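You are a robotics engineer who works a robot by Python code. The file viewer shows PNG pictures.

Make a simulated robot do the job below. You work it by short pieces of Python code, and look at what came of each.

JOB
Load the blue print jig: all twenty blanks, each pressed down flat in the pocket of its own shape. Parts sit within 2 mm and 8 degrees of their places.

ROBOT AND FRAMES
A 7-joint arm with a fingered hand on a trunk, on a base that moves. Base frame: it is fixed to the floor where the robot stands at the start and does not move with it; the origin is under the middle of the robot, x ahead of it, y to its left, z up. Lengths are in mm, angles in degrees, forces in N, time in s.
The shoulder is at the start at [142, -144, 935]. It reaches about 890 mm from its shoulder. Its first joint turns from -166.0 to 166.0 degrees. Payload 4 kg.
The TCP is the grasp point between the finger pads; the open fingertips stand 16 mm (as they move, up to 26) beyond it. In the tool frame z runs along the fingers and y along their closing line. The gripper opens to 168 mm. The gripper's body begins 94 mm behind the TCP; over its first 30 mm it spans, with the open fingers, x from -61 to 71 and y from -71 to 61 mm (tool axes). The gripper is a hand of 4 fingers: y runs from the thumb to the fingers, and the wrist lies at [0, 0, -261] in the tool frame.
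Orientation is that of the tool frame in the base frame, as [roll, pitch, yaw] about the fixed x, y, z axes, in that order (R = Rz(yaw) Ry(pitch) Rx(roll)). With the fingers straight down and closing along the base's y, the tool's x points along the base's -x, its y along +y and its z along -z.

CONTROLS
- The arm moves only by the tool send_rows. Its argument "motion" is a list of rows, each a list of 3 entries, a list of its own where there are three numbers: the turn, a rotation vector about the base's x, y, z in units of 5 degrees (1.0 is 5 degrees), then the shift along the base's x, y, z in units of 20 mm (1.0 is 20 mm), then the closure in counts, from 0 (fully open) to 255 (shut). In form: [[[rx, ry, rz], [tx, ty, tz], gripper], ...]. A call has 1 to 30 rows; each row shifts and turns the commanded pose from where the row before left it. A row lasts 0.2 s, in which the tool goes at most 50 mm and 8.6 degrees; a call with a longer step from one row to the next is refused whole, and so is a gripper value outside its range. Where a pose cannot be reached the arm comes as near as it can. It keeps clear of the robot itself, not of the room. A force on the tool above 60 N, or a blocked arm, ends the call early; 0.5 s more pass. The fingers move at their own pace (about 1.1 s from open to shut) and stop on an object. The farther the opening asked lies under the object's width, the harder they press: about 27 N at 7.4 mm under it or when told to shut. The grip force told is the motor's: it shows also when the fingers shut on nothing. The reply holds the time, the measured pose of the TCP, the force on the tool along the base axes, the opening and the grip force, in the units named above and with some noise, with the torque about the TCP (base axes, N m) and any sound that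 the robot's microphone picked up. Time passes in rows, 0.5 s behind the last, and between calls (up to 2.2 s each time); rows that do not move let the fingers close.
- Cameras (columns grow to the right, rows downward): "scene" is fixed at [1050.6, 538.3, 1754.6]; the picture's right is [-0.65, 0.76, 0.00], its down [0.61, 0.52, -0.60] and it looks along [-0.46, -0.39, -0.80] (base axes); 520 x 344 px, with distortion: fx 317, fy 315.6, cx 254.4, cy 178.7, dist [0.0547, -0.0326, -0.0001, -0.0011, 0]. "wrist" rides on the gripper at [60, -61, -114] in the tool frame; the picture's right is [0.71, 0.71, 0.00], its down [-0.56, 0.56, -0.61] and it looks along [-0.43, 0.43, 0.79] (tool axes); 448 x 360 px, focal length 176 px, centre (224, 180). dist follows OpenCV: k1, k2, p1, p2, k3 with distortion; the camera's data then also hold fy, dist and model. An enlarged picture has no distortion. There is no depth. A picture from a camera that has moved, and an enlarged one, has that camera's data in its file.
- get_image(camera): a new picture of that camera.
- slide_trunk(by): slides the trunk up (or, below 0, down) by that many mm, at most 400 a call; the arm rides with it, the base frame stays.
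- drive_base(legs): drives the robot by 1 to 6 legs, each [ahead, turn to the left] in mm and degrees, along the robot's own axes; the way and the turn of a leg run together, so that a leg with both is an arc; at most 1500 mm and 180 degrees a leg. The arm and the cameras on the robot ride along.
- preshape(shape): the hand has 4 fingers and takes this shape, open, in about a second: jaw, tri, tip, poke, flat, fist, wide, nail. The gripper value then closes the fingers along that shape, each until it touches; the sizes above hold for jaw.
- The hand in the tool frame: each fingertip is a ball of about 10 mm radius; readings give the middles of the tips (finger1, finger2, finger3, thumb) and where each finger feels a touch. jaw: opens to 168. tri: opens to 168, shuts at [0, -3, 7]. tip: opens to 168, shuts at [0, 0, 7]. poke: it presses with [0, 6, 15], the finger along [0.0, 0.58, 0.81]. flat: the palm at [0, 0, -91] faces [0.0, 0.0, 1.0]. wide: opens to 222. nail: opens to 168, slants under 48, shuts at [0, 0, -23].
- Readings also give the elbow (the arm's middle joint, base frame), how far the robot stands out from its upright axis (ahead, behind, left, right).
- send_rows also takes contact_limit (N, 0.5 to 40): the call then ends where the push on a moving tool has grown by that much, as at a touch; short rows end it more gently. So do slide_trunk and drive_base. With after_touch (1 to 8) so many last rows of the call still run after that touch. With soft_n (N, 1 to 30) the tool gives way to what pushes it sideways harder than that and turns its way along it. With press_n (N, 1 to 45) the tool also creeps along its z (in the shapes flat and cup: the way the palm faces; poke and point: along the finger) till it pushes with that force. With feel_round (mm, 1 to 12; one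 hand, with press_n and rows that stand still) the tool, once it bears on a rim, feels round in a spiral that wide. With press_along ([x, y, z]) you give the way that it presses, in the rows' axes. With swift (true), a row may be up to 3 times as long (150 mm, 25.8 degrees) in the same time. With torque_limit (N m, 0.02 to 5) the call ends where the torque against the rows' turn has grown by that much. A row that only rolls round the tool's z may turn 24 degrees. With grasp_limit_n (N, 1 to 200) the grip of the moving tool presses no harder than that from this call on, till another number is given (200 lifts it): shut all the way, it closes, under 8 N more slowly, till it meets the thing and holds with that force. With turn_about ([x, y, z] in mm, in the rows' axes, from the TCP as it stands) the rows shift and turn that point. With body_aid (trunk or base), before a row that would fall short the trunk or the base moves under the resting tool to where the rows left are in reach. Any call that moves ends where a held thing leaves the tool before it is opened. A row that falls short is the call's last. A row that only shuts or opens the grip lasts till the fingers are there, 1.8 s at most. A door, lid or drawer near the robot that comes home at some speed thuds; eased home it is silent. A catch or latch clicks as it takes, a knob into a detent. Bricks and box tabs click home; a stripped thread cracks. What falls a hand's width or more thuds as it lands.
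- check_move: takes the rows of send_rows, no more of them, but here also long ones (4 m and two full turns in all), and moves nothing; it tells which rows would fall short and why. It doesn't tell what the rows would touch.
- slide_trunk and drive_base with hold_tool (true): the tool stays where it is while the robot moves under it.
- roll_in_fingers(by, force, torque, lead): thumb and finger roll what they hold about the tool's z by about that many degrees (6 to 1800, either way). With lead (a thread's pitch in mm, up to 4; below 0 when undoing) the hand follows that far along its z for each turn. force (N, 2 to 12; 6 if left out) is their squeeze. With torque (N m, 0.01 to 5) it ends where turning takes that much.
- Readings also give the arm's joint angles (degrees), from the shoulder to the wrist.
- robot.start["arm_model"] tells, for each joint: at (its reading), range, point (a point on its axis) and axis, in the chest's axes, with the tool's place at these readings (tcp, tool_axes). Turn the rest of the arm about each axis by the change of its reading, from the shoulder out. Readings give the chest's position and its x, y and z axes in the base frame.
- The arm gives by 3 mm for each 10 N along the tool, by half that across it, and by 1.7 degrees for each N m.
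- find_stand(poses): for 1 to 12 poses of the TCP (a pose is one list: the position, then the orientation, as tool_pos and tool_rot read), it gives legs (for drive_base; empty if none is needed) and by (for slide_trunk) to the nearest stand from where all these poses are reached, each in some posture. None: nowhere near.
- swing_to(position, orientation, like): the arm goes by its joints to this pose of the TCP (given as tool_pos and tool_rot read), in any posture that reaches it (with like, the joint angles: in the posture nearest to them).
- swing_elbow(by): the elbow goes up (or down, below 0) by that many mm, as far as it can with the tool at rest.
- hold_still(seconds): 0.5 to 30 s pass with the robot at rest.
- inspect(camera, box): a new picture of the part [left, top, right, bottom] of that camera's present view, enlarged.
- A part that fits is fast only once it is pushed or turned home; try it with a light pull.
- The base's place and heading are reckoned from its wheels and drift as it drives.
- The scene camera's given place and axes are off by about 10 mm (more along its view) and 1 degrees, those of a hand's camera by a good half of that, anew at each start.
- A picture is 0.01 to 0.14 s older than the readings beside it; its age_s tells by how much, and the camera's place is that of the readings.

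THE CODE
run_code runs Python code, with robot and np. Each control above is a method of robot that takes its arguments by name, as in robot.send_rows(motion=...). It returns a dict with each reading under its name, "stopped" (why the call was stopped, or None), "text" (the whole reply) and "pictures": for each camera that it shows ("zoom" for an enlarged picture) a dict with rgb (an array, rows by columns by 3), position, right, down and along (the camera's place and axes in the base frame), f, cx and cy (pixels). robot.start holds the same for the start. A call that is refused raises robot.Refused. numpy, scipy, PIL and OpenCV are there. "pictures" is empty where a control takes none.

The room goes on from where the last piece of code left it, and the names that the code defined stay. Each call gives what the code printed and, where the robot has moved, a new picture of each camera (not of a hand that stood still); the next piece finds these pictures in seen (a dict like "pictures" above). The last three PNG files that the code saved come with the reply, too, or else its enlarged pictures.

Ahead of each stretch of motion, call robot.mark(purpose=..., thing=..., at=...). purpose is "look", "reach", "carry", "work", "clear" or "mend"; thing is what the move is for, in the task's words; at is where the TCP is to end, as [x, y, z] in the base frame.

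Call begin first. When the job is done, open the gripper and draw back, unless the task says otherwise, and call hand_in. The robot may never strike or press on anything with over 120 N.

Request:
begin()

```text
The code runs in /workdir/runs/start0.
time_s: 0.0
tool_pos: [401.1, -299.3, 1054.1]
tool_rot: [180.0, 0.0, -180.0]
force: [-0.1, 0.5, -0.2]
wrist_torque: [-0.02, 0.0, -0.01]
grip_width: 168.1
grasp_force: 0.1
shape: jaw
fingertips: [[93.4, 0.3, 6.7], [0.6, 93.1, 6.7], [-94.3, -0.3, 6.8], [0.0, -93.1, 6.9]]
joint angles: [60.4, -27.9, -4.2, 94.4, -6.5, 89.9, -116.0]
elbow: [157.1, -152.2, 1277.2]
trunk travel left (down, up): [-499.0, 91.0]
robot x, y, heading: [-0.3, 2.4, 0.0]
stands out: [507.0, 255.0, 267.0, 405.0]
chest position: [0.7, -0.3, 1014.5]
chest axes: [[1.0, 0.0, 0.0], [0.0, 1.0, 0.0], [0.0, 0.0, 1.0]]
at 0 s; pictures: scene, wrist
```

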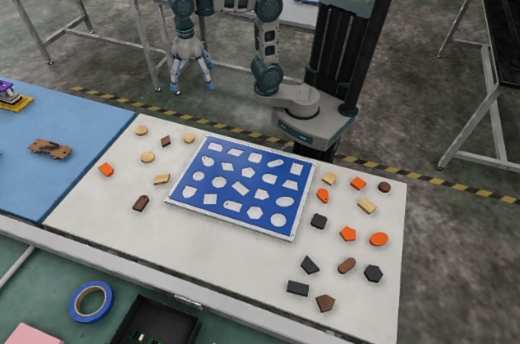

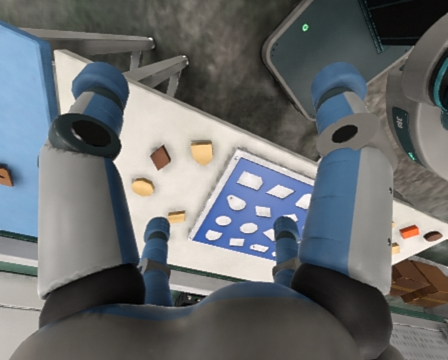

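```python
import json, os
print(robot.start.keys())
for k,v in robot.start.items():
    if k not in ('pictures',): print(k, v)
for c,p in robot.start['pictures'].items():
    print(c, {k:(v if k!='rgb' else v.shape) for k,v in p.items()})
r=robot.inspect(camera='scene', box=[160,125,325,245])
print(r['text'])
for c,p in r['pictures'].items():
    print(c, {k:(v if k!='rgb' else v.shape) for k,v in p.items()})
print(os.listdir('.'))
```

```text
dict_keys(['stopped', 'text', 'time_s', 'tool_pos', 'tool_rot', 'force', 'wrist_torque', 'grip_width', 'grasp_force', 'shape', 'fingertips', 'joint angles', 'elbow', 'trunk travel left (down, up)', 'robot x, y, heading', 'stands out', 'chest position', 'chest axes', 'pictures', 'arm_model'])
stopped None
text time_s: 0.0
tool_pos: [401.1, -299.3, 1054.1]
tool_rot: [180.0, 0.0, -180.0]
force: [-0.1, 0.5, -0.2]
wrist_torque: [-0.02, 0.0, -0.01]
grip_width: 168.1
grasp_force: 0.1
shape: jaw
fingertips: [[93.4, 0.3, 6.7], [0.6, 93.1, 6.7], [-94.3, -0.3, 6.8], [0.0, -93.1, 6.9]]
joint angles: [60.4, -27.9, -4.2, 94.4, -6.5, 89.9, -116.0]
elbow: [157.1, -152.2, 1277.2]
trunk travel left (down, up): [-499.0, 91.0]
robot x, y, heading: [-0.3, 2.4, 0.0]
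stands out: [507.0, 255.0, 267.0, 405.0]
chest position: [0.7, -0.3, 1014.5]
chest axes: [[1.0, 0.0, 0.0], [0.0, 1.0, 0.0], [0.0, 0.0, 1.0]]
time_s 0.0
tool_pos [401.1, -299.3, 1054.1]
tool_rot [180.0, 0.0, -180.0]
force [-0.1, 0.5, -0.2]
wrist_torque [-0.02, 0.0, -0.01]
grip_width 168.1
grasp_force 0.1
shape jaw
fingertips [[93.4, 0.3, 6.7], [0.6, 93.1, 6.7], [-94.3, -0.3, 6.8], [0.0, -93.1, 6.9]]
joint angles [60.4, -27.9, -4.2, 94.4, -6.5, 89.9, -116.0]
elbow [157.1, -152.2, 1277.2]
trunk travel left (down, up) [-499.0, 91.0]
robot x, y, heading [-0.3, 2.4, 0.0]
stands out [507.0, 255.0, 267.0, 405.0]
chest position [0.7, -0.3, 1014.5]
chest axes [[1.0, 0.0, 0.0], [0.0, 1.0, 0.0], [0.0, 0.0, 1.0]]
arm_model {'at': [60.36, -27.86, -4.25, 94.36, -6.5, 89.89, -116.01], 'range': [[-164.0, 164.0], [-135.0, 135.0], [-84.0, 118.0], [2.0, 147.0], [-84.0, 84.0], [-115.0, 115.0], [-172.0, 172.0]], 'point': [[60.0, 0.0, -159.7], [142.1, -144.2, -79.7], [142.1, -144.2, 0.1], [156.0, -153.1, 264.3], [334.4, -266.8, 299.8], [401.7, -299.6, 299.7], [401.7, -299.6, 229.7]], 'axis': [[0.0, 0.0, -1.0], [0.0, 0.0, -1.0], [0.5374, 0.8433, 0.0], [0.5374, 0.8433, 0.0], [-0.0017, 0.001, -1.0], [0.4384, 0.8988, 0.0002], [0.0001, 0.0001, -1.0]], 'slides': [False, False, False, False, False, False, False], 'tcp': [401.7, -299.6, 38.9], 'tool_axes': [[-1.0, -0.0001, -0.0001], [-0.0001, 1.0, 0.0001], [0.0001, 0.0001, -1.0]]}
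scene {'position': array([1050.6,  538.3, 1754.6]), 'right': array([-0.6504,  0.7596,  0.    ]), 'down': array([ 0.6052,  0.5181, -0.6044]), 'along': array([-0.4591, -0.3931, -0.7967]), 'f': 317.0, 'cx': 254.4, 'cy': 178.7, 'fy': 315.6, 'dist': array([ 0.0547, -0.0326, -0.0001, -0.0011,  0.    ]), 'model': 'radial', 'age_s': 0.043, 'rgb': (344, 520, 3)}
wrist {'position': array([ 340.2, -360.4, 1166.8]), 'right': array([-7.070e-01,  7.072e-01,  2.000e-04]), 'down': array([0.5574, 0.5571, 0.6156]), 'along': array([ 0.4353,  0.4354, -0.7881]), 'f': 176.1, 'cx': 224.0, 'cy': 180.0, 'age_s': 0.025, 'rgb': (360, 448, 3)}
2.88 times; it has an f, cx and cy of its own
zoom {'position': array([1050.6,  538.3, 1754.6]), 'right': array([-0.6504,  0.7596,  0.    ]), 'down': array([ 0.6052,  0.5181, -0.6044]), 'along': array([-0.4591, -0.3931, -0.7967]), 'f': 913.9, 'cx': 293.6, 'cy': 155.2, 'age_s': 0.043, 'rgb': (347, 520, 3)}
['now.json', '.link', '.new', '.mark', '.shown', 'printed.txt', 'pics']
at 0 s; pictures: 002_zoom.png
```

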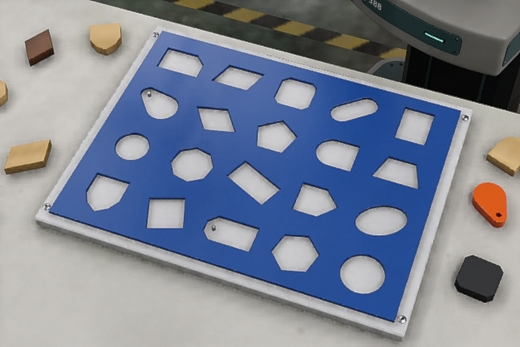

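```python
import cv2, pickle
from PIL import Image
tiles=[]
for top in range(105,300,48):
    for left in range(85,400,76):
        t=min(top,344-57)
        r=robot.inspect(camera='scene', box=[left,t,left+86,t+57])
        p=r['pictures']['zoom']
        tiles.append(p)
        print(left,t,p['f'],p['cx'],p['cy'],p['rgb'].shape)
pickle.dump(tiles,open('tiles0.pkl','wb'))
```

```text
85 105 1929.0 1019.8 447.4 (347, 520, 3)
161 105 1926.2 564.5 448.2 (347, 520, 3)
237 105 1920.7 105.2 447.4 (347, 520, 3)
313 105 1926.2 -353.0 447.7 (347, 520, 3)
389 105 1934.6 -809.4 447.1 (347, 520, 3)
85 153 1929.0 1020.3 156.1 (347, 520, 3)
161 153 1920.7 563.6 156.4 (347, 520, 3)
237 153 1920.7 105.2 156.4 (347, 520, 3)
313 153 1923.4 -352.6 156.1 (347, 520, 3)
389 153 1937.3 -811.4 156.2 (347, 520, 3)
85 201 1929.0 1019.8 -134.8 (347, 520, 3)
161 201 1926.2 564.5 -135.6 (347, 520, 3)
237 201 1920.7 105.2 -134.9 (347, 520, 3)
313 201 1926.2 -353.0 -135.1 (347, 520, 3)
389 201 1934.6 -809.1 -134.7 (347, 520, 3)
85 249 1929.0 1017.8 -423.1 (347, 520, 3)
161 249 1931.8 564.4 -426.9 (347, 520, 3)
237 249 1924.4 104.9 -425.4 (347, 520, 3)
313 249 1931.8 -353.3 -425.7 (347, 520, 3)
389 249 1934.6 -807.4 -423.3 (347, 520, 3)
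85 287 1940.1 1019.9 -654.3 (347, 520, 3)
161 287 1935.5 564.0 -656.3 (347, 520, 3)
237 287 1931.8 104.8 -655.5 (347, 520, 3)
313 287 1941.1 -355.0 -657.5 (347, 520, 3)
389 287 1942.9 -810.3 -654.3 (347, 520, 3)
at 0 s; pictures: 025_zoom.png, 026_zoom.png, 027_zoom.png
```

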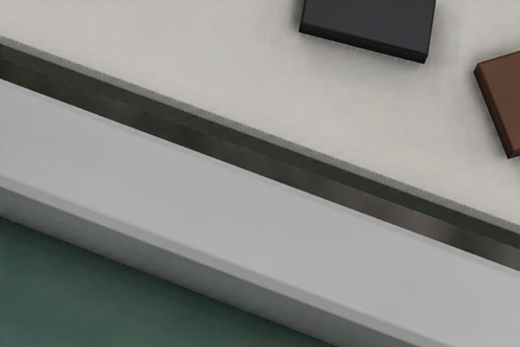

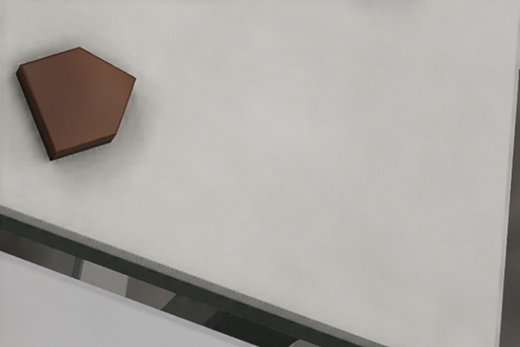

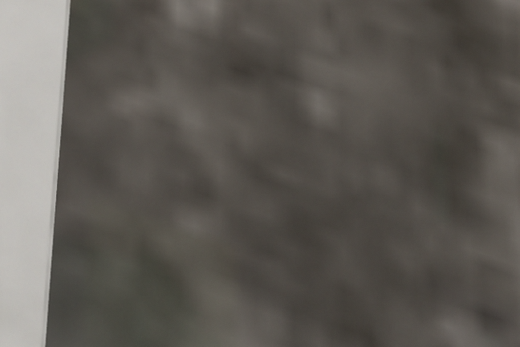

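```python
def cam(p):
    R=np.array([p['right'],p['down'],p['along']],float)
    U,S,Vt=np.linalg.svd(R); R=U@Vt
    return np.array(p['position'],float),R
def proj(p,X):
    C,R=cam(p); X=np.asarray(X,float)
    Y=(X-C)@R.T
    return np.stack([p['f']*Y[...,0]/Y[...,2]+p['cx'], p.get('fy',p['f'])*Y[...,1]/Y[...,2]+p['cy']],-1)
def ray(p,uv):
    C,R=cam(p); uv=np.asarray(uv,float)
    d=np.stack([(uv[...,0]-p['cx'])/p['f'],(uv[...,1]-p['cy'])/p.get('fy',p['f']),np.ones(uv.shape[:-1])],-1)@R
    return C,d
def onz(p,uv,z):
    C,d=ray(p,uv); t=(z-C[2])/d[...,2]
    return C+d*t[...,None]
def save(name,img): Image.fromarray(np.clip(img,0,255).astype(np.uint8)).save(name)
w1=robot.inspect(camera='wrist', box=[180,140,320,260])['pictures']['zoom']
w2=robot.inspect(camera='wrist', box=[115,125,255,245])['pictures']['zoom']
print({k:(v if k!='rgb' else v.shape) for k,v in w1.items()})
print({k:(v if k!='rgb' else v.shape) for k,v in w2.items()})
# virtual mosaic of scene
F=1920; W=2100;H=1350
V=dict(tiles[0]); V.update(f=F,cx=1030,cy=450)
acc=np.zeros((H,W,3));ww=np.zeros((H,W))
uu,vv=np.meshgrid(np.arange(W),np.arange(H))
for p in tiles:
    mx=((uu-V['cx'])/F*p['f']+p['cx']).astype(np.float32); my=((vv-V['cy'])/F*p['f']+p['cy']).astype(np.float32)
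    im=cv2.remap(p['rgb'],mx,my,cv2.INTER_CUBIC).astype(float)
    w=np.clip(np.minimum(np.minimum(mx-1,518-mx),np.minimum(my-1,345-my)),0,20)
    acc+=im*w[...,None]; ww+=w
V['rgb']=(acc/np.maximum(ww,1e-6)[...,None]).clip(0,255).astype(np.uint8)
save('mosaic.png',V['rgb'])
save('w1.png',cv2.resize(w1['rgb'],None,fx=2,fy=2,interpolation=cv2.INTER_CUBIC));save('w2.png',cv2.resize(w2['rgb'],None,fx=2,fy=2,interpolation=cv2.INTER_CUBIC))
```

```text
{'position': array([ 340.2, -360.4, 1166.8]), 'right': array([-7.070e-01,  7.072e-01,  2.000e-04]), 'down': array([0.5574, 0.5571, 0.6156]), 'along': array([ 0.4353,  0.4354, -0.7881]), 'f': 528.4, 'cx': 146.0, 'cy': 120.0, 'age_s': 0.025, 'rgb': (360, 448, 3)}
{'position': array([ 340.2, -360.4, 1166.8]), 'right': array([-7.070e-01,  7.072e-01,  2.000e-04]), 'down': array([0.5574, 0.5571, 0.6156]), 'along': array([ 0.4353,  0.4354, -0.7881]), 'f': 528.4, 'cx': 341.0, 'cy': 165.0, 'age_s': 0.025, 'rgb': (360, 448, 3)}
at 0 s; pictures: w1.png, w2.png
```

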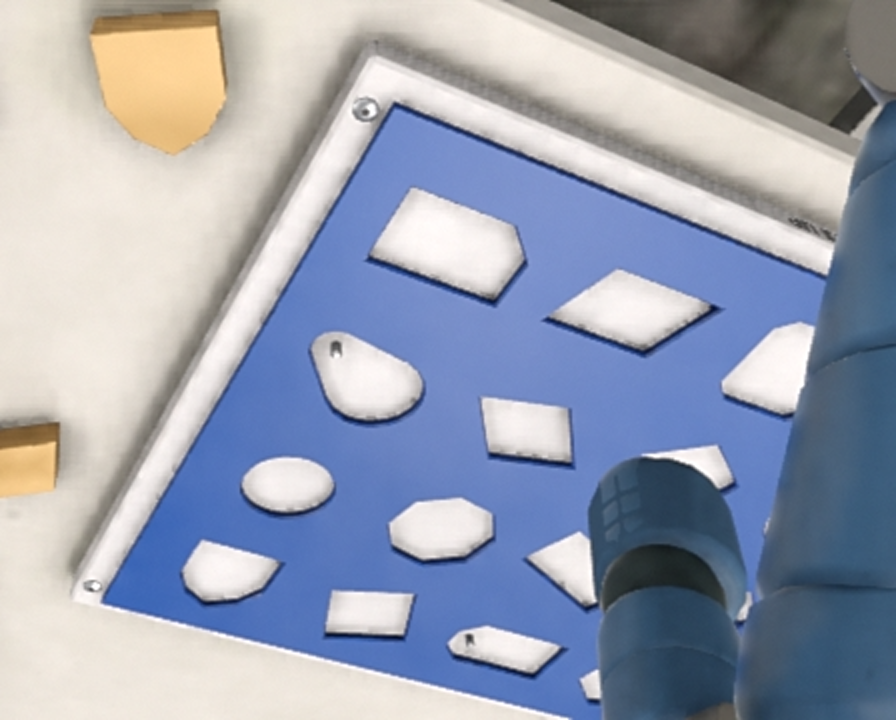

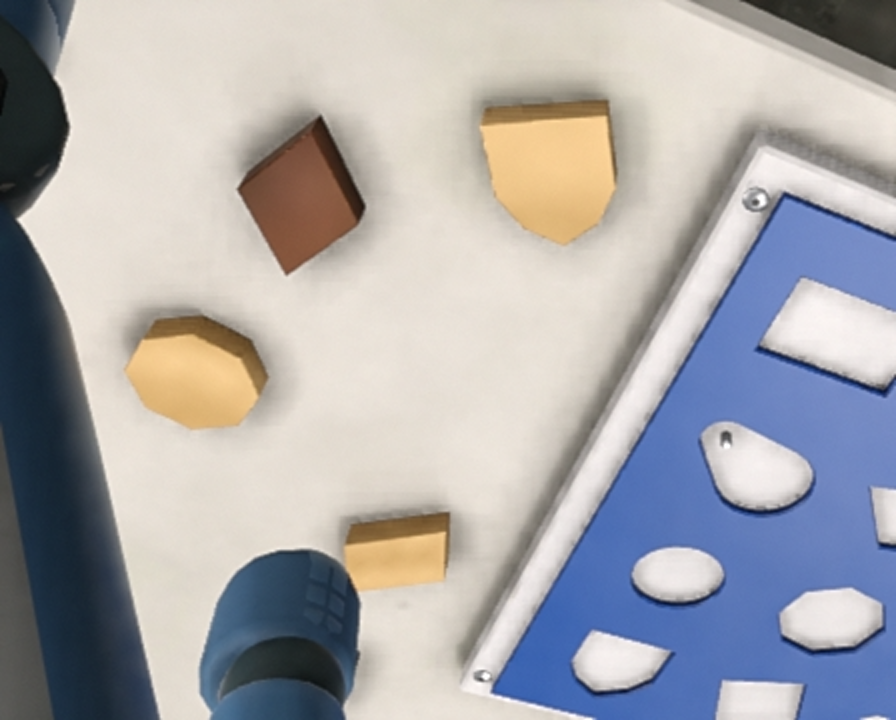

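View /workdir/runs/start0/mosaic.png

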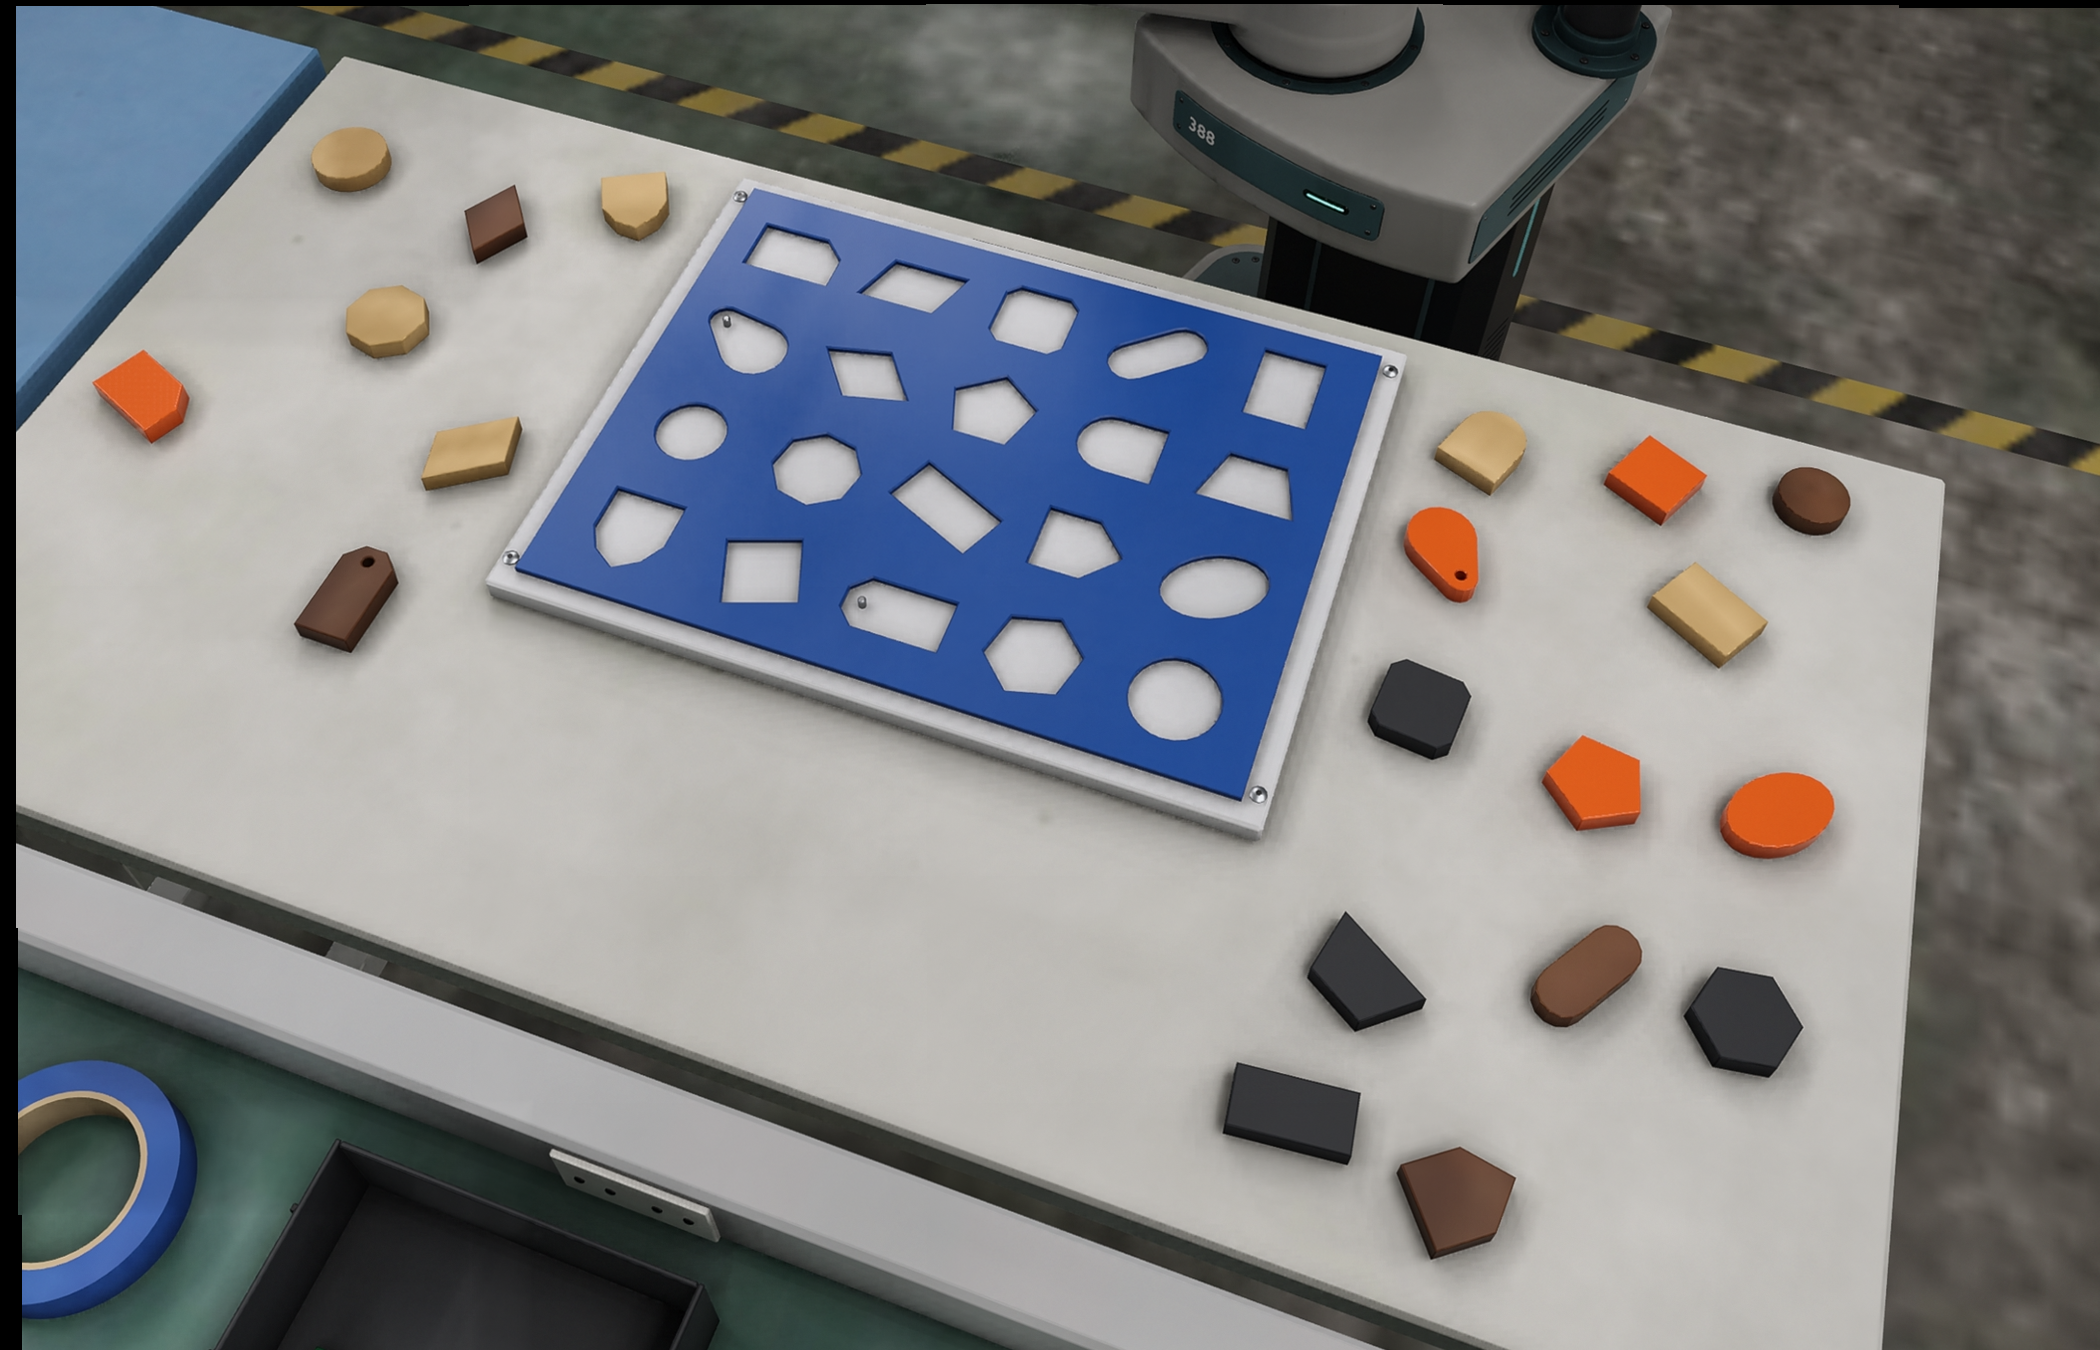

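```python
def tri(obs):
    A=np.zeros((3,3));b=np.zeros(3);L=[]
    for p,uv in obs:
        C,d=ray(p,uv); d=d/np.linalg.norm(d); M=np.eye(3)-np.outer(d,d); A+=M;b+=M@C;L.append((C,M))
    X=np.linalg.solve(A,b)
    return X,[round(float(np.linalg.norm(M@(X-C))),1) for C,M in L]
h=lambda u,v:((u+.5)/2-.5,(v+.5)/2-.5)
for a,b in [((366,109),(740,196)),((92,586),(511,557)),((394,104),(753,188)),((104,603),(516,569)),((336,343),(727,318)),((469,636),(862,599)),((574,466),(908,400))]:
    print(tri([(w1,h(*a)),(V,b)]))
print(tri([(w2,h(287,275)),(V,(476,250))]))
```

```text
(array([ 472.23099821, -202.54015274,  826.39409298]), [9.2, 9.2])
(array([771.15534021, -88.72768521, 834.19036278]), [4.9, 4.9])
(array([ 462.68064886, -198.68040265,  829.65051819]), [9.7, 9.7])
(array([775.30226139, -77.36178431, 837.52457248]), [5.5, 5.5])
(array([ 558.21315556, -126.75169035,  831.93953126]), [8.0, 8.0])
(array([657.6169161 ,  86.15693514, 836.33431983]), [7.6, 7.6])
(array([531.8056972 ,   7.37919934, 835.67000367]), [9.5, 9.5])
(array([ 624.39549293, -303.5691327 ,  823.19790883]), [3.7, 3.7])
at 0 s; pictures: none, as the robot has not moved
```

```python
def ortho(p,z,x0,x1,y0,y1,s):
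    # image: columns = -y ... (robot view from above: x up, y left)
    ys=np.arange(y1,y0,-1/s); xs=np.arange(x1,x0,-1/s)
    Y,X=np.meshgrid(ys,xs)
    uv=proj(p,np.stack([X,Y,np.full_like(X,z)],-1)).astype(np.float32)
    return cv2.remap(p['rgb'],uv[...,0],uv[...,1],cv2.INTER_CUBIC)
o=ortho(V,830,100,1000,-600,700,1.5)
for x in range(100,1001,100):
    cv2.line(o,(0,int((1000-x)*1.5)),(o.shape[1],int((1000-x)*1.5)),(255,0,0),1); cv2.putText(o,str(x),(5,int((1000-x)*1.5)-3),0,0.6,(255,255,0),2)
for y in range(-600,701,100):
    cv2.line(o,(int((700-y)*1.5),0),(int((700-y)*1.5),o.shape[0]),(255,0,0),1); cv2.putText(o,str(y),(int((700-y)*1.5)+3,20),0,0.6,(255,255,0),2)
save('top.png',o)
```

```text
at 0 s; pictures: top.png
```

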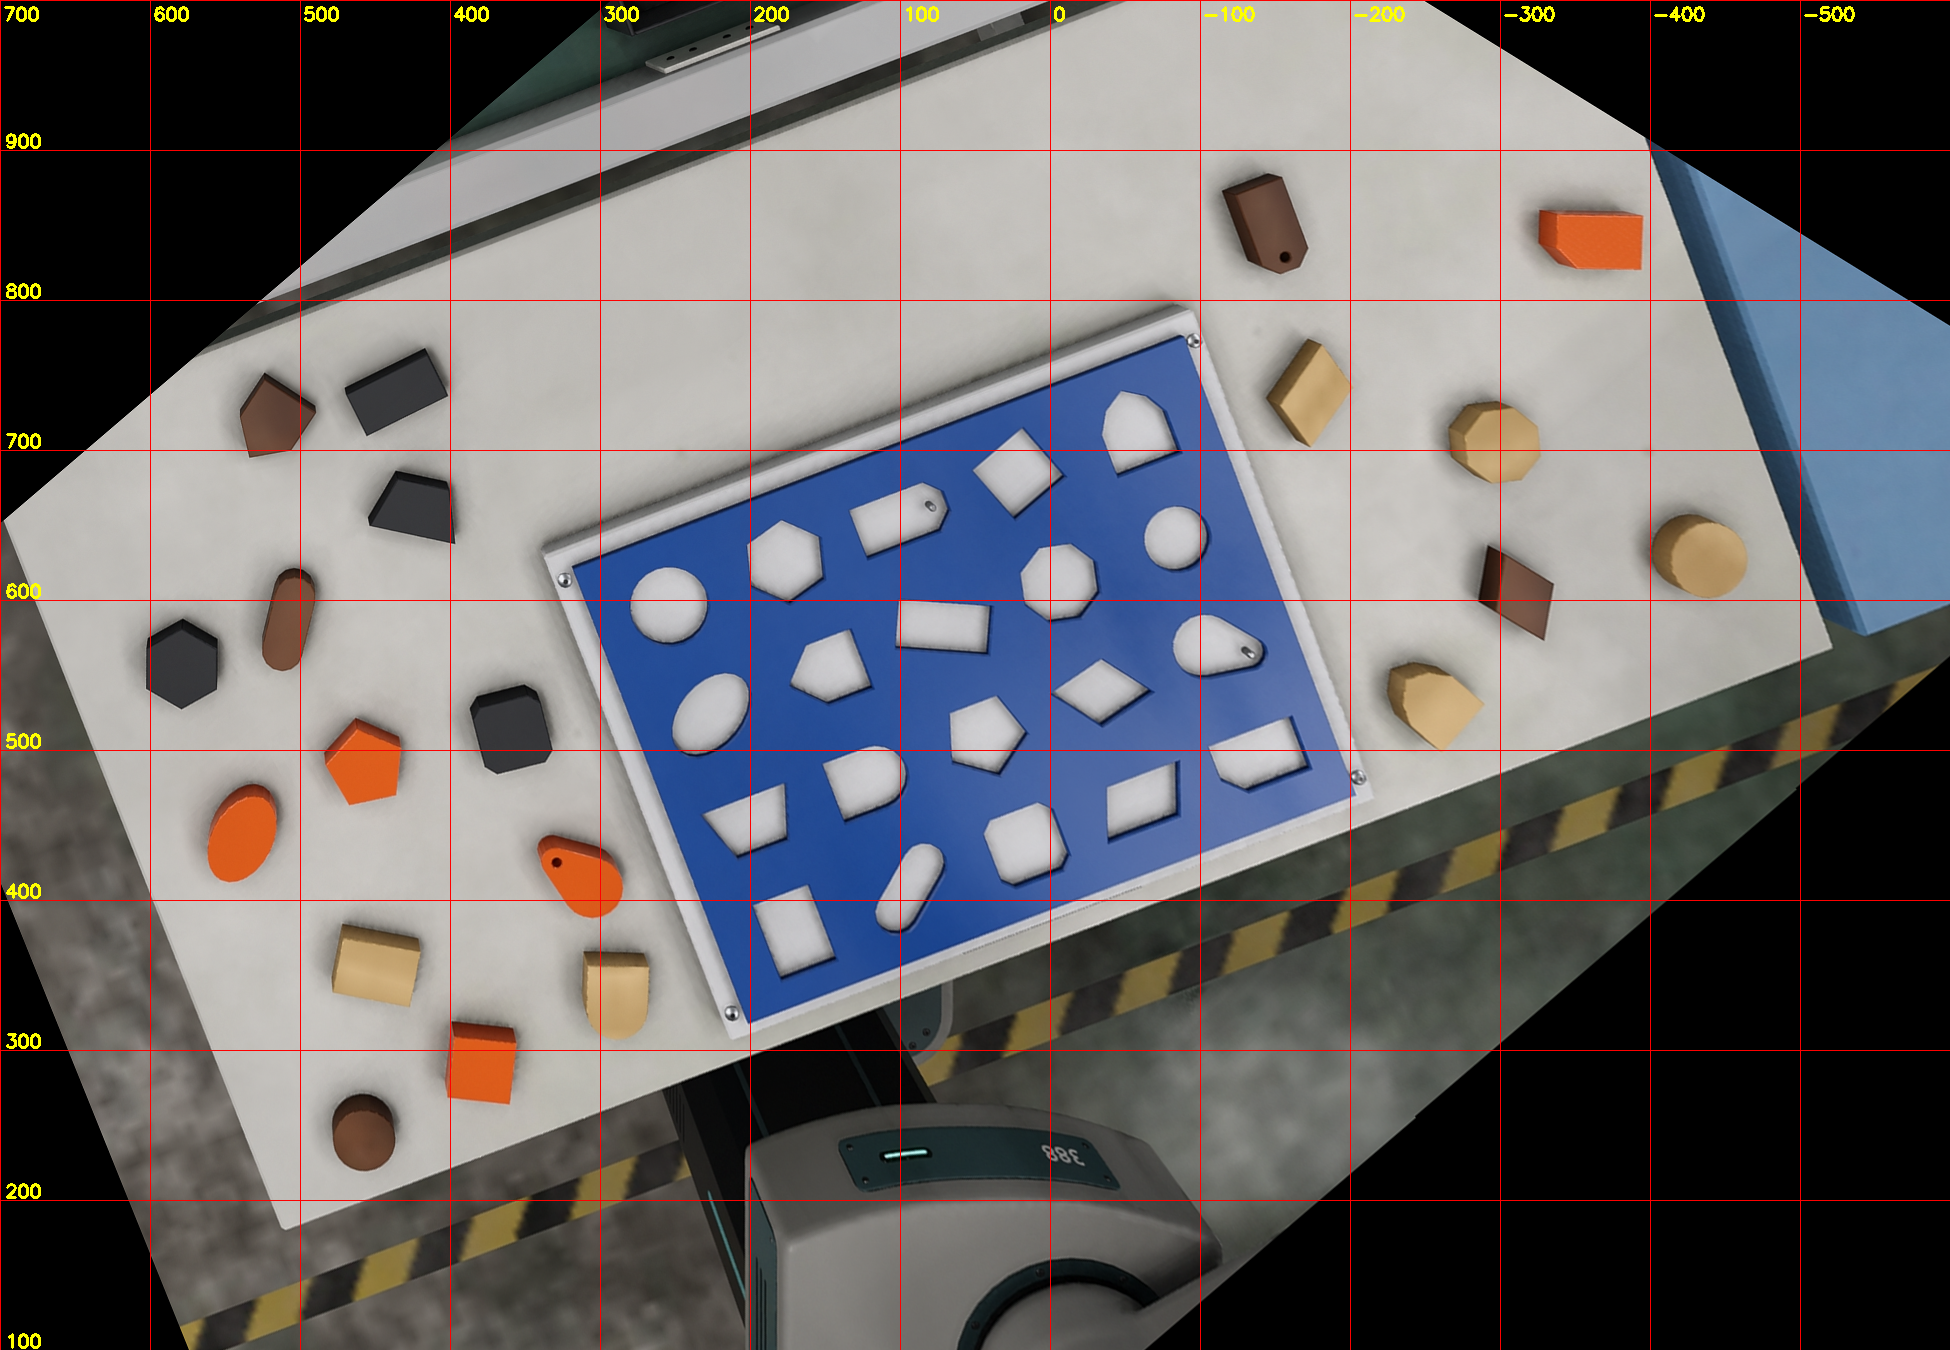

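```python
r=robot.inspect(camera='scene', box=[140,20,260,100]); hz=r['pictures']['zoom']
save('hand.png',cv2.resize(hz['rgb'],None,fx=2,fy=2,interpolation=cv2.INTER_CUBIC))
print(r.keys())
for i in range(4):
    r=robot.get_image(camera='wrist'); print(r.keys(), r['pictures']['wrist']['position'], r['pictures']['wrist']['along'])
pts=[(725,515),(740,435),(660,425),(585,510),(555,580),(490,458),(510,360),(440,540),(415,310),(355,450),(290,380),(335,290),(245,458),(850,-145),(840,-365),(735,-175),(705,-300),(630,-435),(605,-312),(530,-260)]
for x,y in pts:
    try:
        r=robot.find_stand(poses=[[x,y,830,180,0,180]]); print(x,y,r['text'].replace('\n',' | '))
    except Exception as e: print(x,y,e)
```

```text
dict_keys(['stopped', 'text', '4.37 times; it has an f, cx and cy of its own', 'pictures'])
dict_keys(['stopped', 'text', 'taken', 'pictures']) [ 340.2 -360.4 1166.8] [ 0.4353  0.4354 -0.7881]
dict_keys(['stopped', 'text', 'taken', 'pictures']) [ 340.2 -360.4 1166.8] [ 0.4353  0.4354 -0.7881]
dict_keys(['stopped', 'text', 'taken', 'pictures']) [ 340.2 -360.4 1166.8] [ 0.4353  0.4354 -0.7881]
dict_keys(['stopped', 'text', 'taken', 'pictures']) [ 340.2 -360.4 1166.8] [ 0.4353  0.4354 -0.7881]
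725 515 legs: [[0.0, 79.7], [838.5, 0.0], [0.0, -79.7]] | by: 0.0
740 435 legs: [[0.0, 71.6], [948.7, 0.0], [0.0, -71.6]] | by: 0.0
660 425 legs: [[0.0, -90.0], [-225.0, 0.0], [0.0, 150.0]] | by: 0.0
585 510 legs: [[0.0, -90.0], [-225.0, 0.0], [0.0, 150.0]] | by: 0.0
555 580 legs: [[0.0, -90.0], [-225.0, 0.0], [0.0, 150.0]] | by: 0.0
490 458 legs: [[0.0, -90.0], [-150.0, 0.0], [0.0, 120.0]] | by: 0.0
510 360 legs: [[75.0, 0.0], [0.0, 30.0]] | by: 0.0
440 540 legs: [[0.0, -76.0], [-309.2, 0.0], [0.0, 91.0]] | by: 0.0
415 310 legs: [[0.0, -90.0], [-75.0, 0.0], [0.0, 90.0]] | by: 0.0
355 450 legs: [[0.0, -90.0], [-150.0, 0.0], [0.0, 90.0]] | by: 0.0
290 380 legs: [[0.0, -90.0], [-75.0, 0.0], [0.0, 90.0]] | by: 0.0
335 290 legs: [] | by: 0.0
245 458 legs: [[0.0, -90.0], [-150.0, 0.0], [0.0, 90.0]] | by: 0.0
850 -145 legs: [[0.0, -14.0], [309.2, 0.0], [0.0, 44.0]] | by: -200.0
840 -365 legs: [[0.0, -63.4], [503.1, 0.0], [0.0, 78.4]] | by: 0.0
735 -175 legs: [[0.0, -45.0], [106.1, 0.0], [0.0, 60.0]] | by: 0.0
705 -300 legs: [[0.0, -45.0], [106.1, 0.0], [0.0, 60.0]] | by: 0.0
630 -435 legs: [[0.0, -45.0], [106.1, 0.0], [0.0, 45.0]] | by: 0.0
605 -312 legs: [[0.0, -90.0], [75.0, 0.0], [0.0, 90.0]] | by: 0.0
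530 -260 legs: [] | by: 0.0
at 0 s; pictures: scene, wrist, hand.png
```

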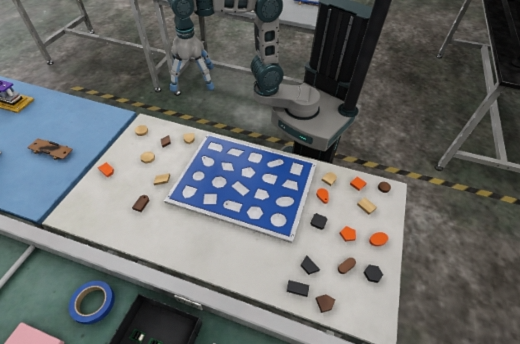

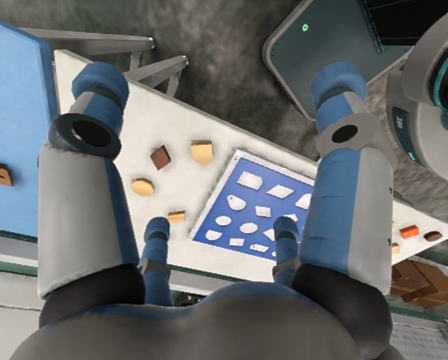

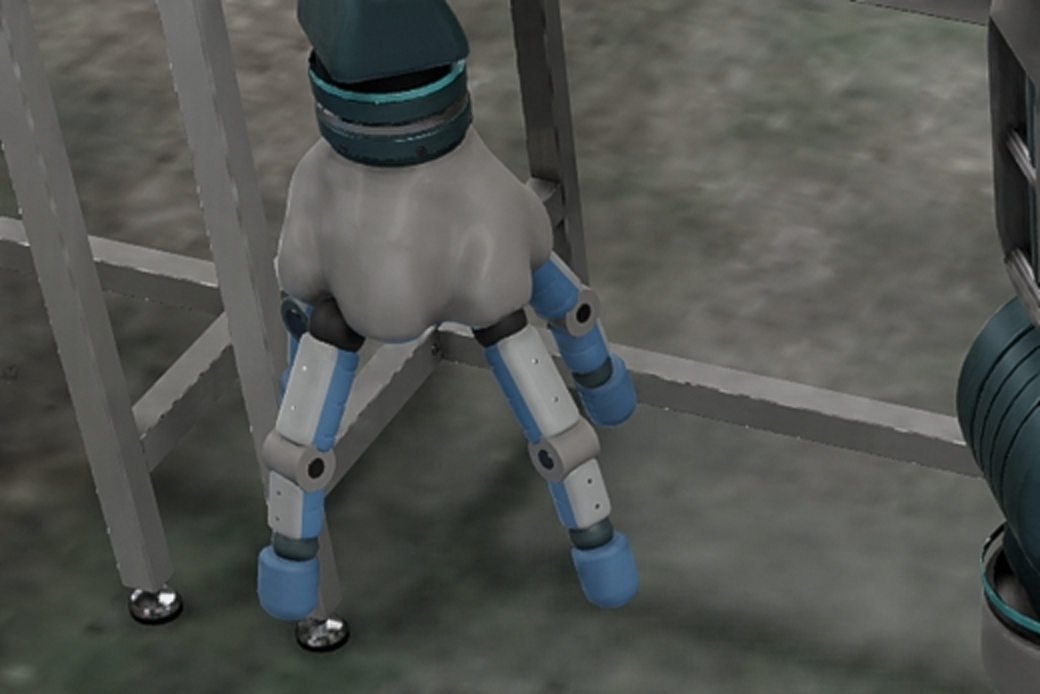

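```python
a=robot.inspect(camera='scene', box=[210,0,430,190])['pictures']['zoom']
b=robot.inspect(camera='wrist', box=[230,0,448,200])['pictures']['zoom']
c=robot.inspect(camera='wrist', box=[0,0,240,170])['pictures']['zoom']
for n,p in zip('abc',(a,b,c)): save(n+'.png',cv2.resize(p['rgb'],None,fx=2,fy=2,interpolation=cv2.INTER_CUBIC))
```

```text
at 0 s; pictures: a.png, b.png, c.png
```

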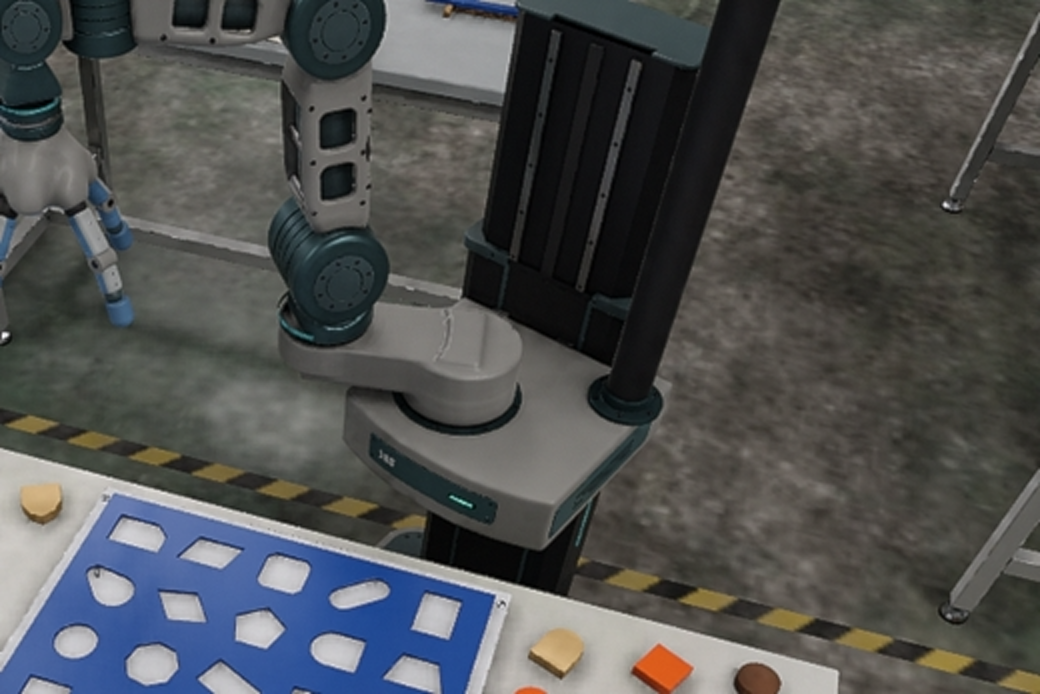

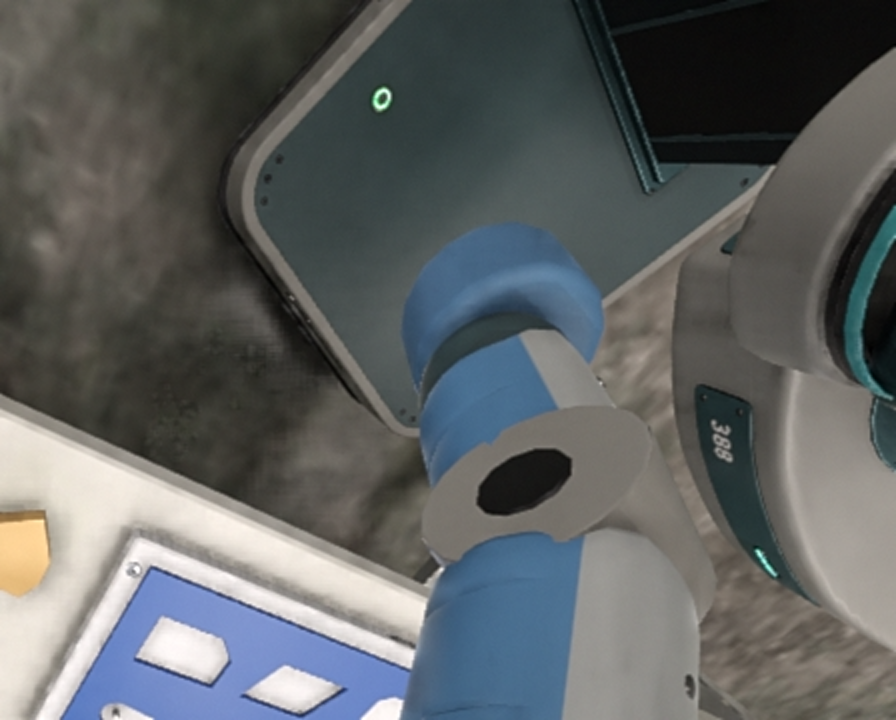

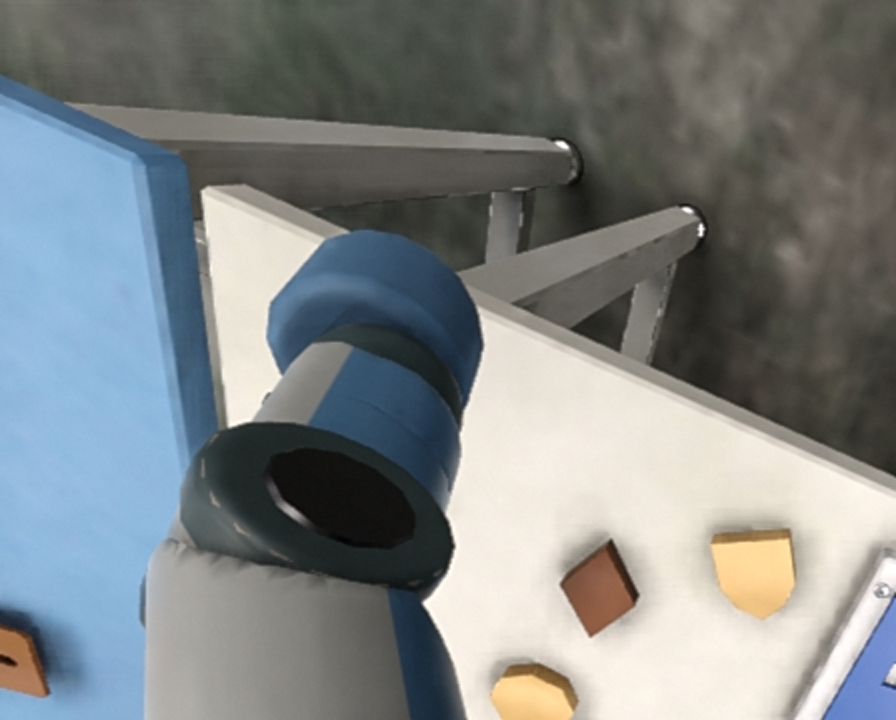

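```python
print('388',tri([(b,h(722,440)),(a,h(387,460))]))
print('led',tri([(b,h(768,562)),(a,h(461,500))]))
for z in (850,830,810): print(z,'chest corner top',onz(a,h(553,505),z),onz(a,h(347,395),z), 'mast',onz(a,h(626,400),z), 'J1',onz(a,h(458,398),z))
for z in (780,760,740,720): print(z,'chest corner bottom',onz(a,h(543,549),z))
print('leg',onz(c,h(690,228),0), 'leg2',onz(c,h(565,163),0))
for z in (100,150,200,250): print(z,'base corner',onz(b,h(225,190),z),onz(b,h(405,435),z),onz(b,h(370,0),z),onz(b,h(770,170),z))
for z in (0,100,200): print(z,onz(b,h(720,700),z),onz(b,h(425,575),z))
from scipy.spatial.transform import Rotation as Rot
am=robot.start['arm_model']
AT=np.array(am['at']);PT=np.array(am['point']);AX=np.array(am['axis']);AX/=np.linalg.norm(AX,axis=1)[:,None]
RNG=np.array(am['range'])
def fk(q):
    R=np.eye(3);t=np.zeros(3);P=[]
    for i in range(7):
        P.append(R@PT[i]+t)
        Ri=Rot.from_rotvec(AX[i]*np.radians(q[i]-AT[i])).as_matrix()
        t=t+R@(PT[i]-Ri@PT[i]);R=R@Ri
    return R@np.array(am['tcp'])+t, R@np.array(am['tool_axes']).T, np.array(P)
for q in ([0,0,0,90,0,90,0],[0,0,90,2,0,88,0],[0,0,80,15,0,85,0]):
    p,R,P=fk(q); print(q,p.round(),R.round(2).tolist(),P.round().tolist())
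```

```text
388 (array([190.73521961, -22.15538264, 804.61966573]), [15.2, 15.2])
led (array([192.59595005,  83.56807067, 808.97711976]), [14.4, 14.4])
850 chest corner top [189.72173704 184.02856905 850.        ] [194.54165623 -95.33040737 850.        ] mast [ -9.43081165 156.37133852 850.        ] J1 [114.64924069   6.07250934 850.        ]
830 chest corner top [170.68839052 176.19590421 830.        ] [ 175.61487436 -109.33948116  830.        ] mast [-32.86726559 147.92719389 830.        ] J1 [ 93.95609987  -5.6946251  830.        ]
810 chest corner top [151.655044   168.36323936 810.        ] [ 156.6880925  -123.34855494  810.        ] mast [-56.30371953 139.48304926 810.        ] J1 [ 73.26295905 -17.46175954 810.        ]
780 chest corner bottom [188.67192234 185.35487913 780.        ]
760 chest corner bottom [170.98408984 178.11200778 760.        ]
740 chest corner bottom [153.29625734 170.86913643 740.        ]
720 chest corner bottom [135.60842484 163.62626508 720.        ]
leg [ 549.69325    -456.29018774    0.        ] leg2 [ 612.7469585  -626.44399112    0.        ]
100 base corner [ 238.01881934 -202.04405864  100.        ] [229.31284683 281.65778597 100.        ] [   3.97348333 -226.56039646  100.        ] [-292.95104013  298.26036396  100.        ]
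150 base corner [ 242.80796354 -209.46606564  150.        ] [234.51003249 251.56508884 150.        ] [  19.73213147 -232.83334375  150.        ] [-263.27579453  267.38951825  150.        ]
200 base corner [ 247.59710774 -216.88807264  200.        ] [239.70721814 221.47239171 200.        ] [  35.49077961 -239.10629105  200.        ] [-233.60054893  236.51867255  200.        ]
250 base corner [ 252.38625194 -224.31007964  250.        ] [244.9044038  191.37969458 250.        ] [  51.24942774 -245.37923835  250.        ] [-203.92530333  205.64782684  250.        ]
0 [ -10.38261165 1510.28719952    0.        ] [336.53959783 650.17346579   0.        ]
100 [  19.66389261 1349.96090542  100.        ] [336.85331074 563.56278138 100.        ]
200 [  49.71039686 1189.63461132  200.        ] [337.16702364 476.95209696 200.        ]
[0, 0, 0, 90, 0, 90, 0] [548.  -0.  37.] [[0.0, 1.0, 0.0], [1.0, -0.0, -0.0], [-0.0, 0.0, -1.0]] [[60.0, 0.0, -160.0], [226.0, 0.0, -80.0], [226.0, 0.0, 0.0], [262.0, 0.0, 262.0], [473.0, -0.0, 298.0], [548.0, -0.0, 298.0], [548.0, -0.0, 228.0]]
[0, 0, 90, 2, 0, 88, 0] [ 776.   -0. -271.] [[0.0, 1.0, 0.0], [1.0, -0.0, -0.0], [-0.0, 0.0, -1.0]] [[60.0, 0.0, -160.0], [226.0, 0.0, -80.0], [226.0, 0.0, 0.0], [488.0, -0.0, -36.0], [701.0, -0.0, -7.0], [776.0, -0.0, -10.0], [776.0, -0.0, -80.0]]
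[0, 0, 80, 15, 0, 85, 0] [ 779.   -0. -240.] [[0.0, 1.0, 0.0], [1.0, -0.0, -0.0], [-0.0, 0.0, -1.0]] [[60.0, 0.0, -160.0], [226.0, 0.0, -80.0], [226.0, 0.0, 0.0], [490.0, -0.0, 10.0], [704.0, -0.0, 27.0], [779.0, -0.0, 21.0], [779.0, -0.0, -49.0]]
at 0 s; pictures: none, as the robot has not moved
```

```python
p0=np.array(robot.start['tool_pos'])
for d in (600,640,670,690,705,715):
    ang=np.radians(-15)
    tgt=np.array([60+d*np.cos(ang),d*np.sin(ang),835])
    r=robot.check_move(motion=[[[0,0,0],((tgt-p0)/20).tolist(),0]])
    print(d,r['text'].replace('\n',' | '))
    print('   ',robot.find_stand(poses=[[*tgt,180,0,180]])['text'].replace('\n',' | '))
```

```text
600 every row is in reach | fingertips at the last pose, as now bent (base frame): [[547.0, -156.0, 827.0], [640.0, -63.0, 827.0], [733.0, -156.0, 827.0], [640.0, -249.0, 827.0]]
    legs: [[0.0, 15.0]] | by: 0.0
640 every row is in reach | fingertips at the last pose, as now bent (base frame): [[586.0, -166.0, 827.0], [679.0, -73.0, 827.0], [772.0, -166.0, 827.0], [679.0, -259.0, 827.0]]
    legs: [[0.0, -45.0], [106.1, 0.0], [0.0, 45.0]] | by: 0.0
670 every row is in reach | fingertips at the last pose, as now bent (base frame): [[615.0, -174.0, 827.0], [708.0, -81.0, 827.0], [801.0, -174.0, 827.0], [708.0, -267.0, 827.0]]
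    legs: [[75.0, 0.0], [0.0, 15.0]] | by: 0.0
690 every row is in reach | fingertips at the last pose, as now bent (base frame): [[634.0, -179.0, 827.0], [727.0, -86.0, 827.0], [820.0, -179.0, 827.0], [727.0, -272.0, 827.0]]
    legs: [[75.0, 0.0], [0.0, 15.0]] | by: 0.0
705 every row is in reach | fingertips at the last pose, as now bent (base frame): [[649.0, -183.0, 827.0], [742.0, -90.0, 827.0], [835.0, -183.0, 827.0], [742.0, -276.0, 827.0]]
    legs: [[0.0, -45.0], [106.1, 0.0], [0.0, 75.0]] | by: 0.0
715 every row is in reach | fingertips at the last pose, as now bent (base frame): [[658.0, -185.0, 827.0], [751.0, -92.0, 827.0], [844.0, -185.0, 827.0], [751.0, -278.0, 827.0]]
    legs: [[0.0, -45.0], [212.1, 0.0], [0.0, 60.0]] | by: 0.0
at 0 s; pictures: scene, wrist
```

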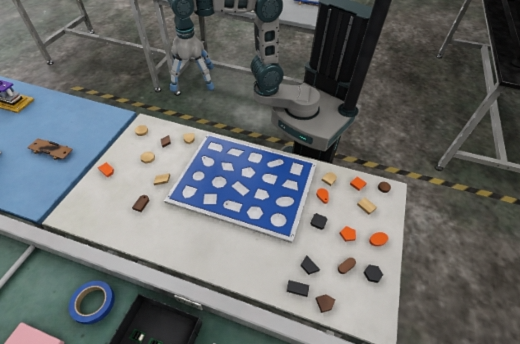

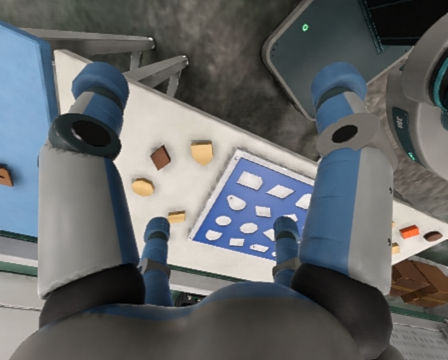

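```python
TH=np.radians(20.7); EU=np.array([np.cos(TH),np.sin(TH)]); EV=np.array([-np.sin(TH),np.cos(TH)])
def patch(p,cx,cy,z,half=45,s=5,th=0):
    g=(np.arange(int(2*half*s))+.5)/s-half
    A,B=np.meshgrid(g,-g)  # col -> +x , row -> -y
    X=cx+A*np.cos(th)-B*np.sin(th);Y=cy+A*np.sin(th)+B*np.cos(th)
    uv=proj(p,np.stack([X,Y,np.full_like(X,z)],-1)).astype(np.float32)
    return cv2.remap(p['rgb'],uv[...,0],uv[...,1],cv2.INTER_CUBIC)
pk_px=dict(chamf=(793,255),para=(914,286),csq=(1033,320),stad=(1157,354),rectS=(1285,388),tear=(750,341),rhomb=(867,374),pent=(992,411),arch=(1123,450),trap=(1250,486),circS=(691,432),octa=(817,469),rectL=(945,507),house=(1072,542),oval=(1214,587),shield=(637,524),square=(762,572),tag=(900,614),hexa=(1033,655),circL=(1175,699))
bl_px=dict(circL=(351,153),rhomb=(495,218),shield=(635,199),octa=(387,315),chamf=(140,390),para=(472,448),tag=(347,593),arch=(1482,446),square=(1655,474),circS=(1811,495),tear=(1442,548),rectS=(1707,609),csq=(1420,704),pent=(1595,779),oval=(1778,808),trap=(1362,972),stad=(1587,970),hexa=(1744,1016),rectL=(1292,1109),house=(1457,1195))
names=list(pk_px)
def sheet(ims,n):
    while len(ims)%n: ims.append(np.zeros_like(ims[0]))
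    return np.vstack([np.hstack(ims[i:i+n]) for i in range(0,len(ims),n)])
ims=[];ims2=[]
for n in names:
    X=onz(V,pk_px[n],830); im=patch(V,X[0],X[1],830,42,4.5).copy(); cv2.putText(im,n,(4,20),0,0.7,(255,255,0),2); ims.append(im)
    X=onz(V,bl_px[n],830); im=patch(V,X[0],X[1],830,42,4.5).copy(); cv2.putText(im,n,(4,20),0,0.7,(255,0,0),2); ims2.append(im)
save('pk.png',sheet(ims,5));save('bl.png',sheet(ims2,5))
```

```text
at 0 s; pictures: pk.png, bl.png
```

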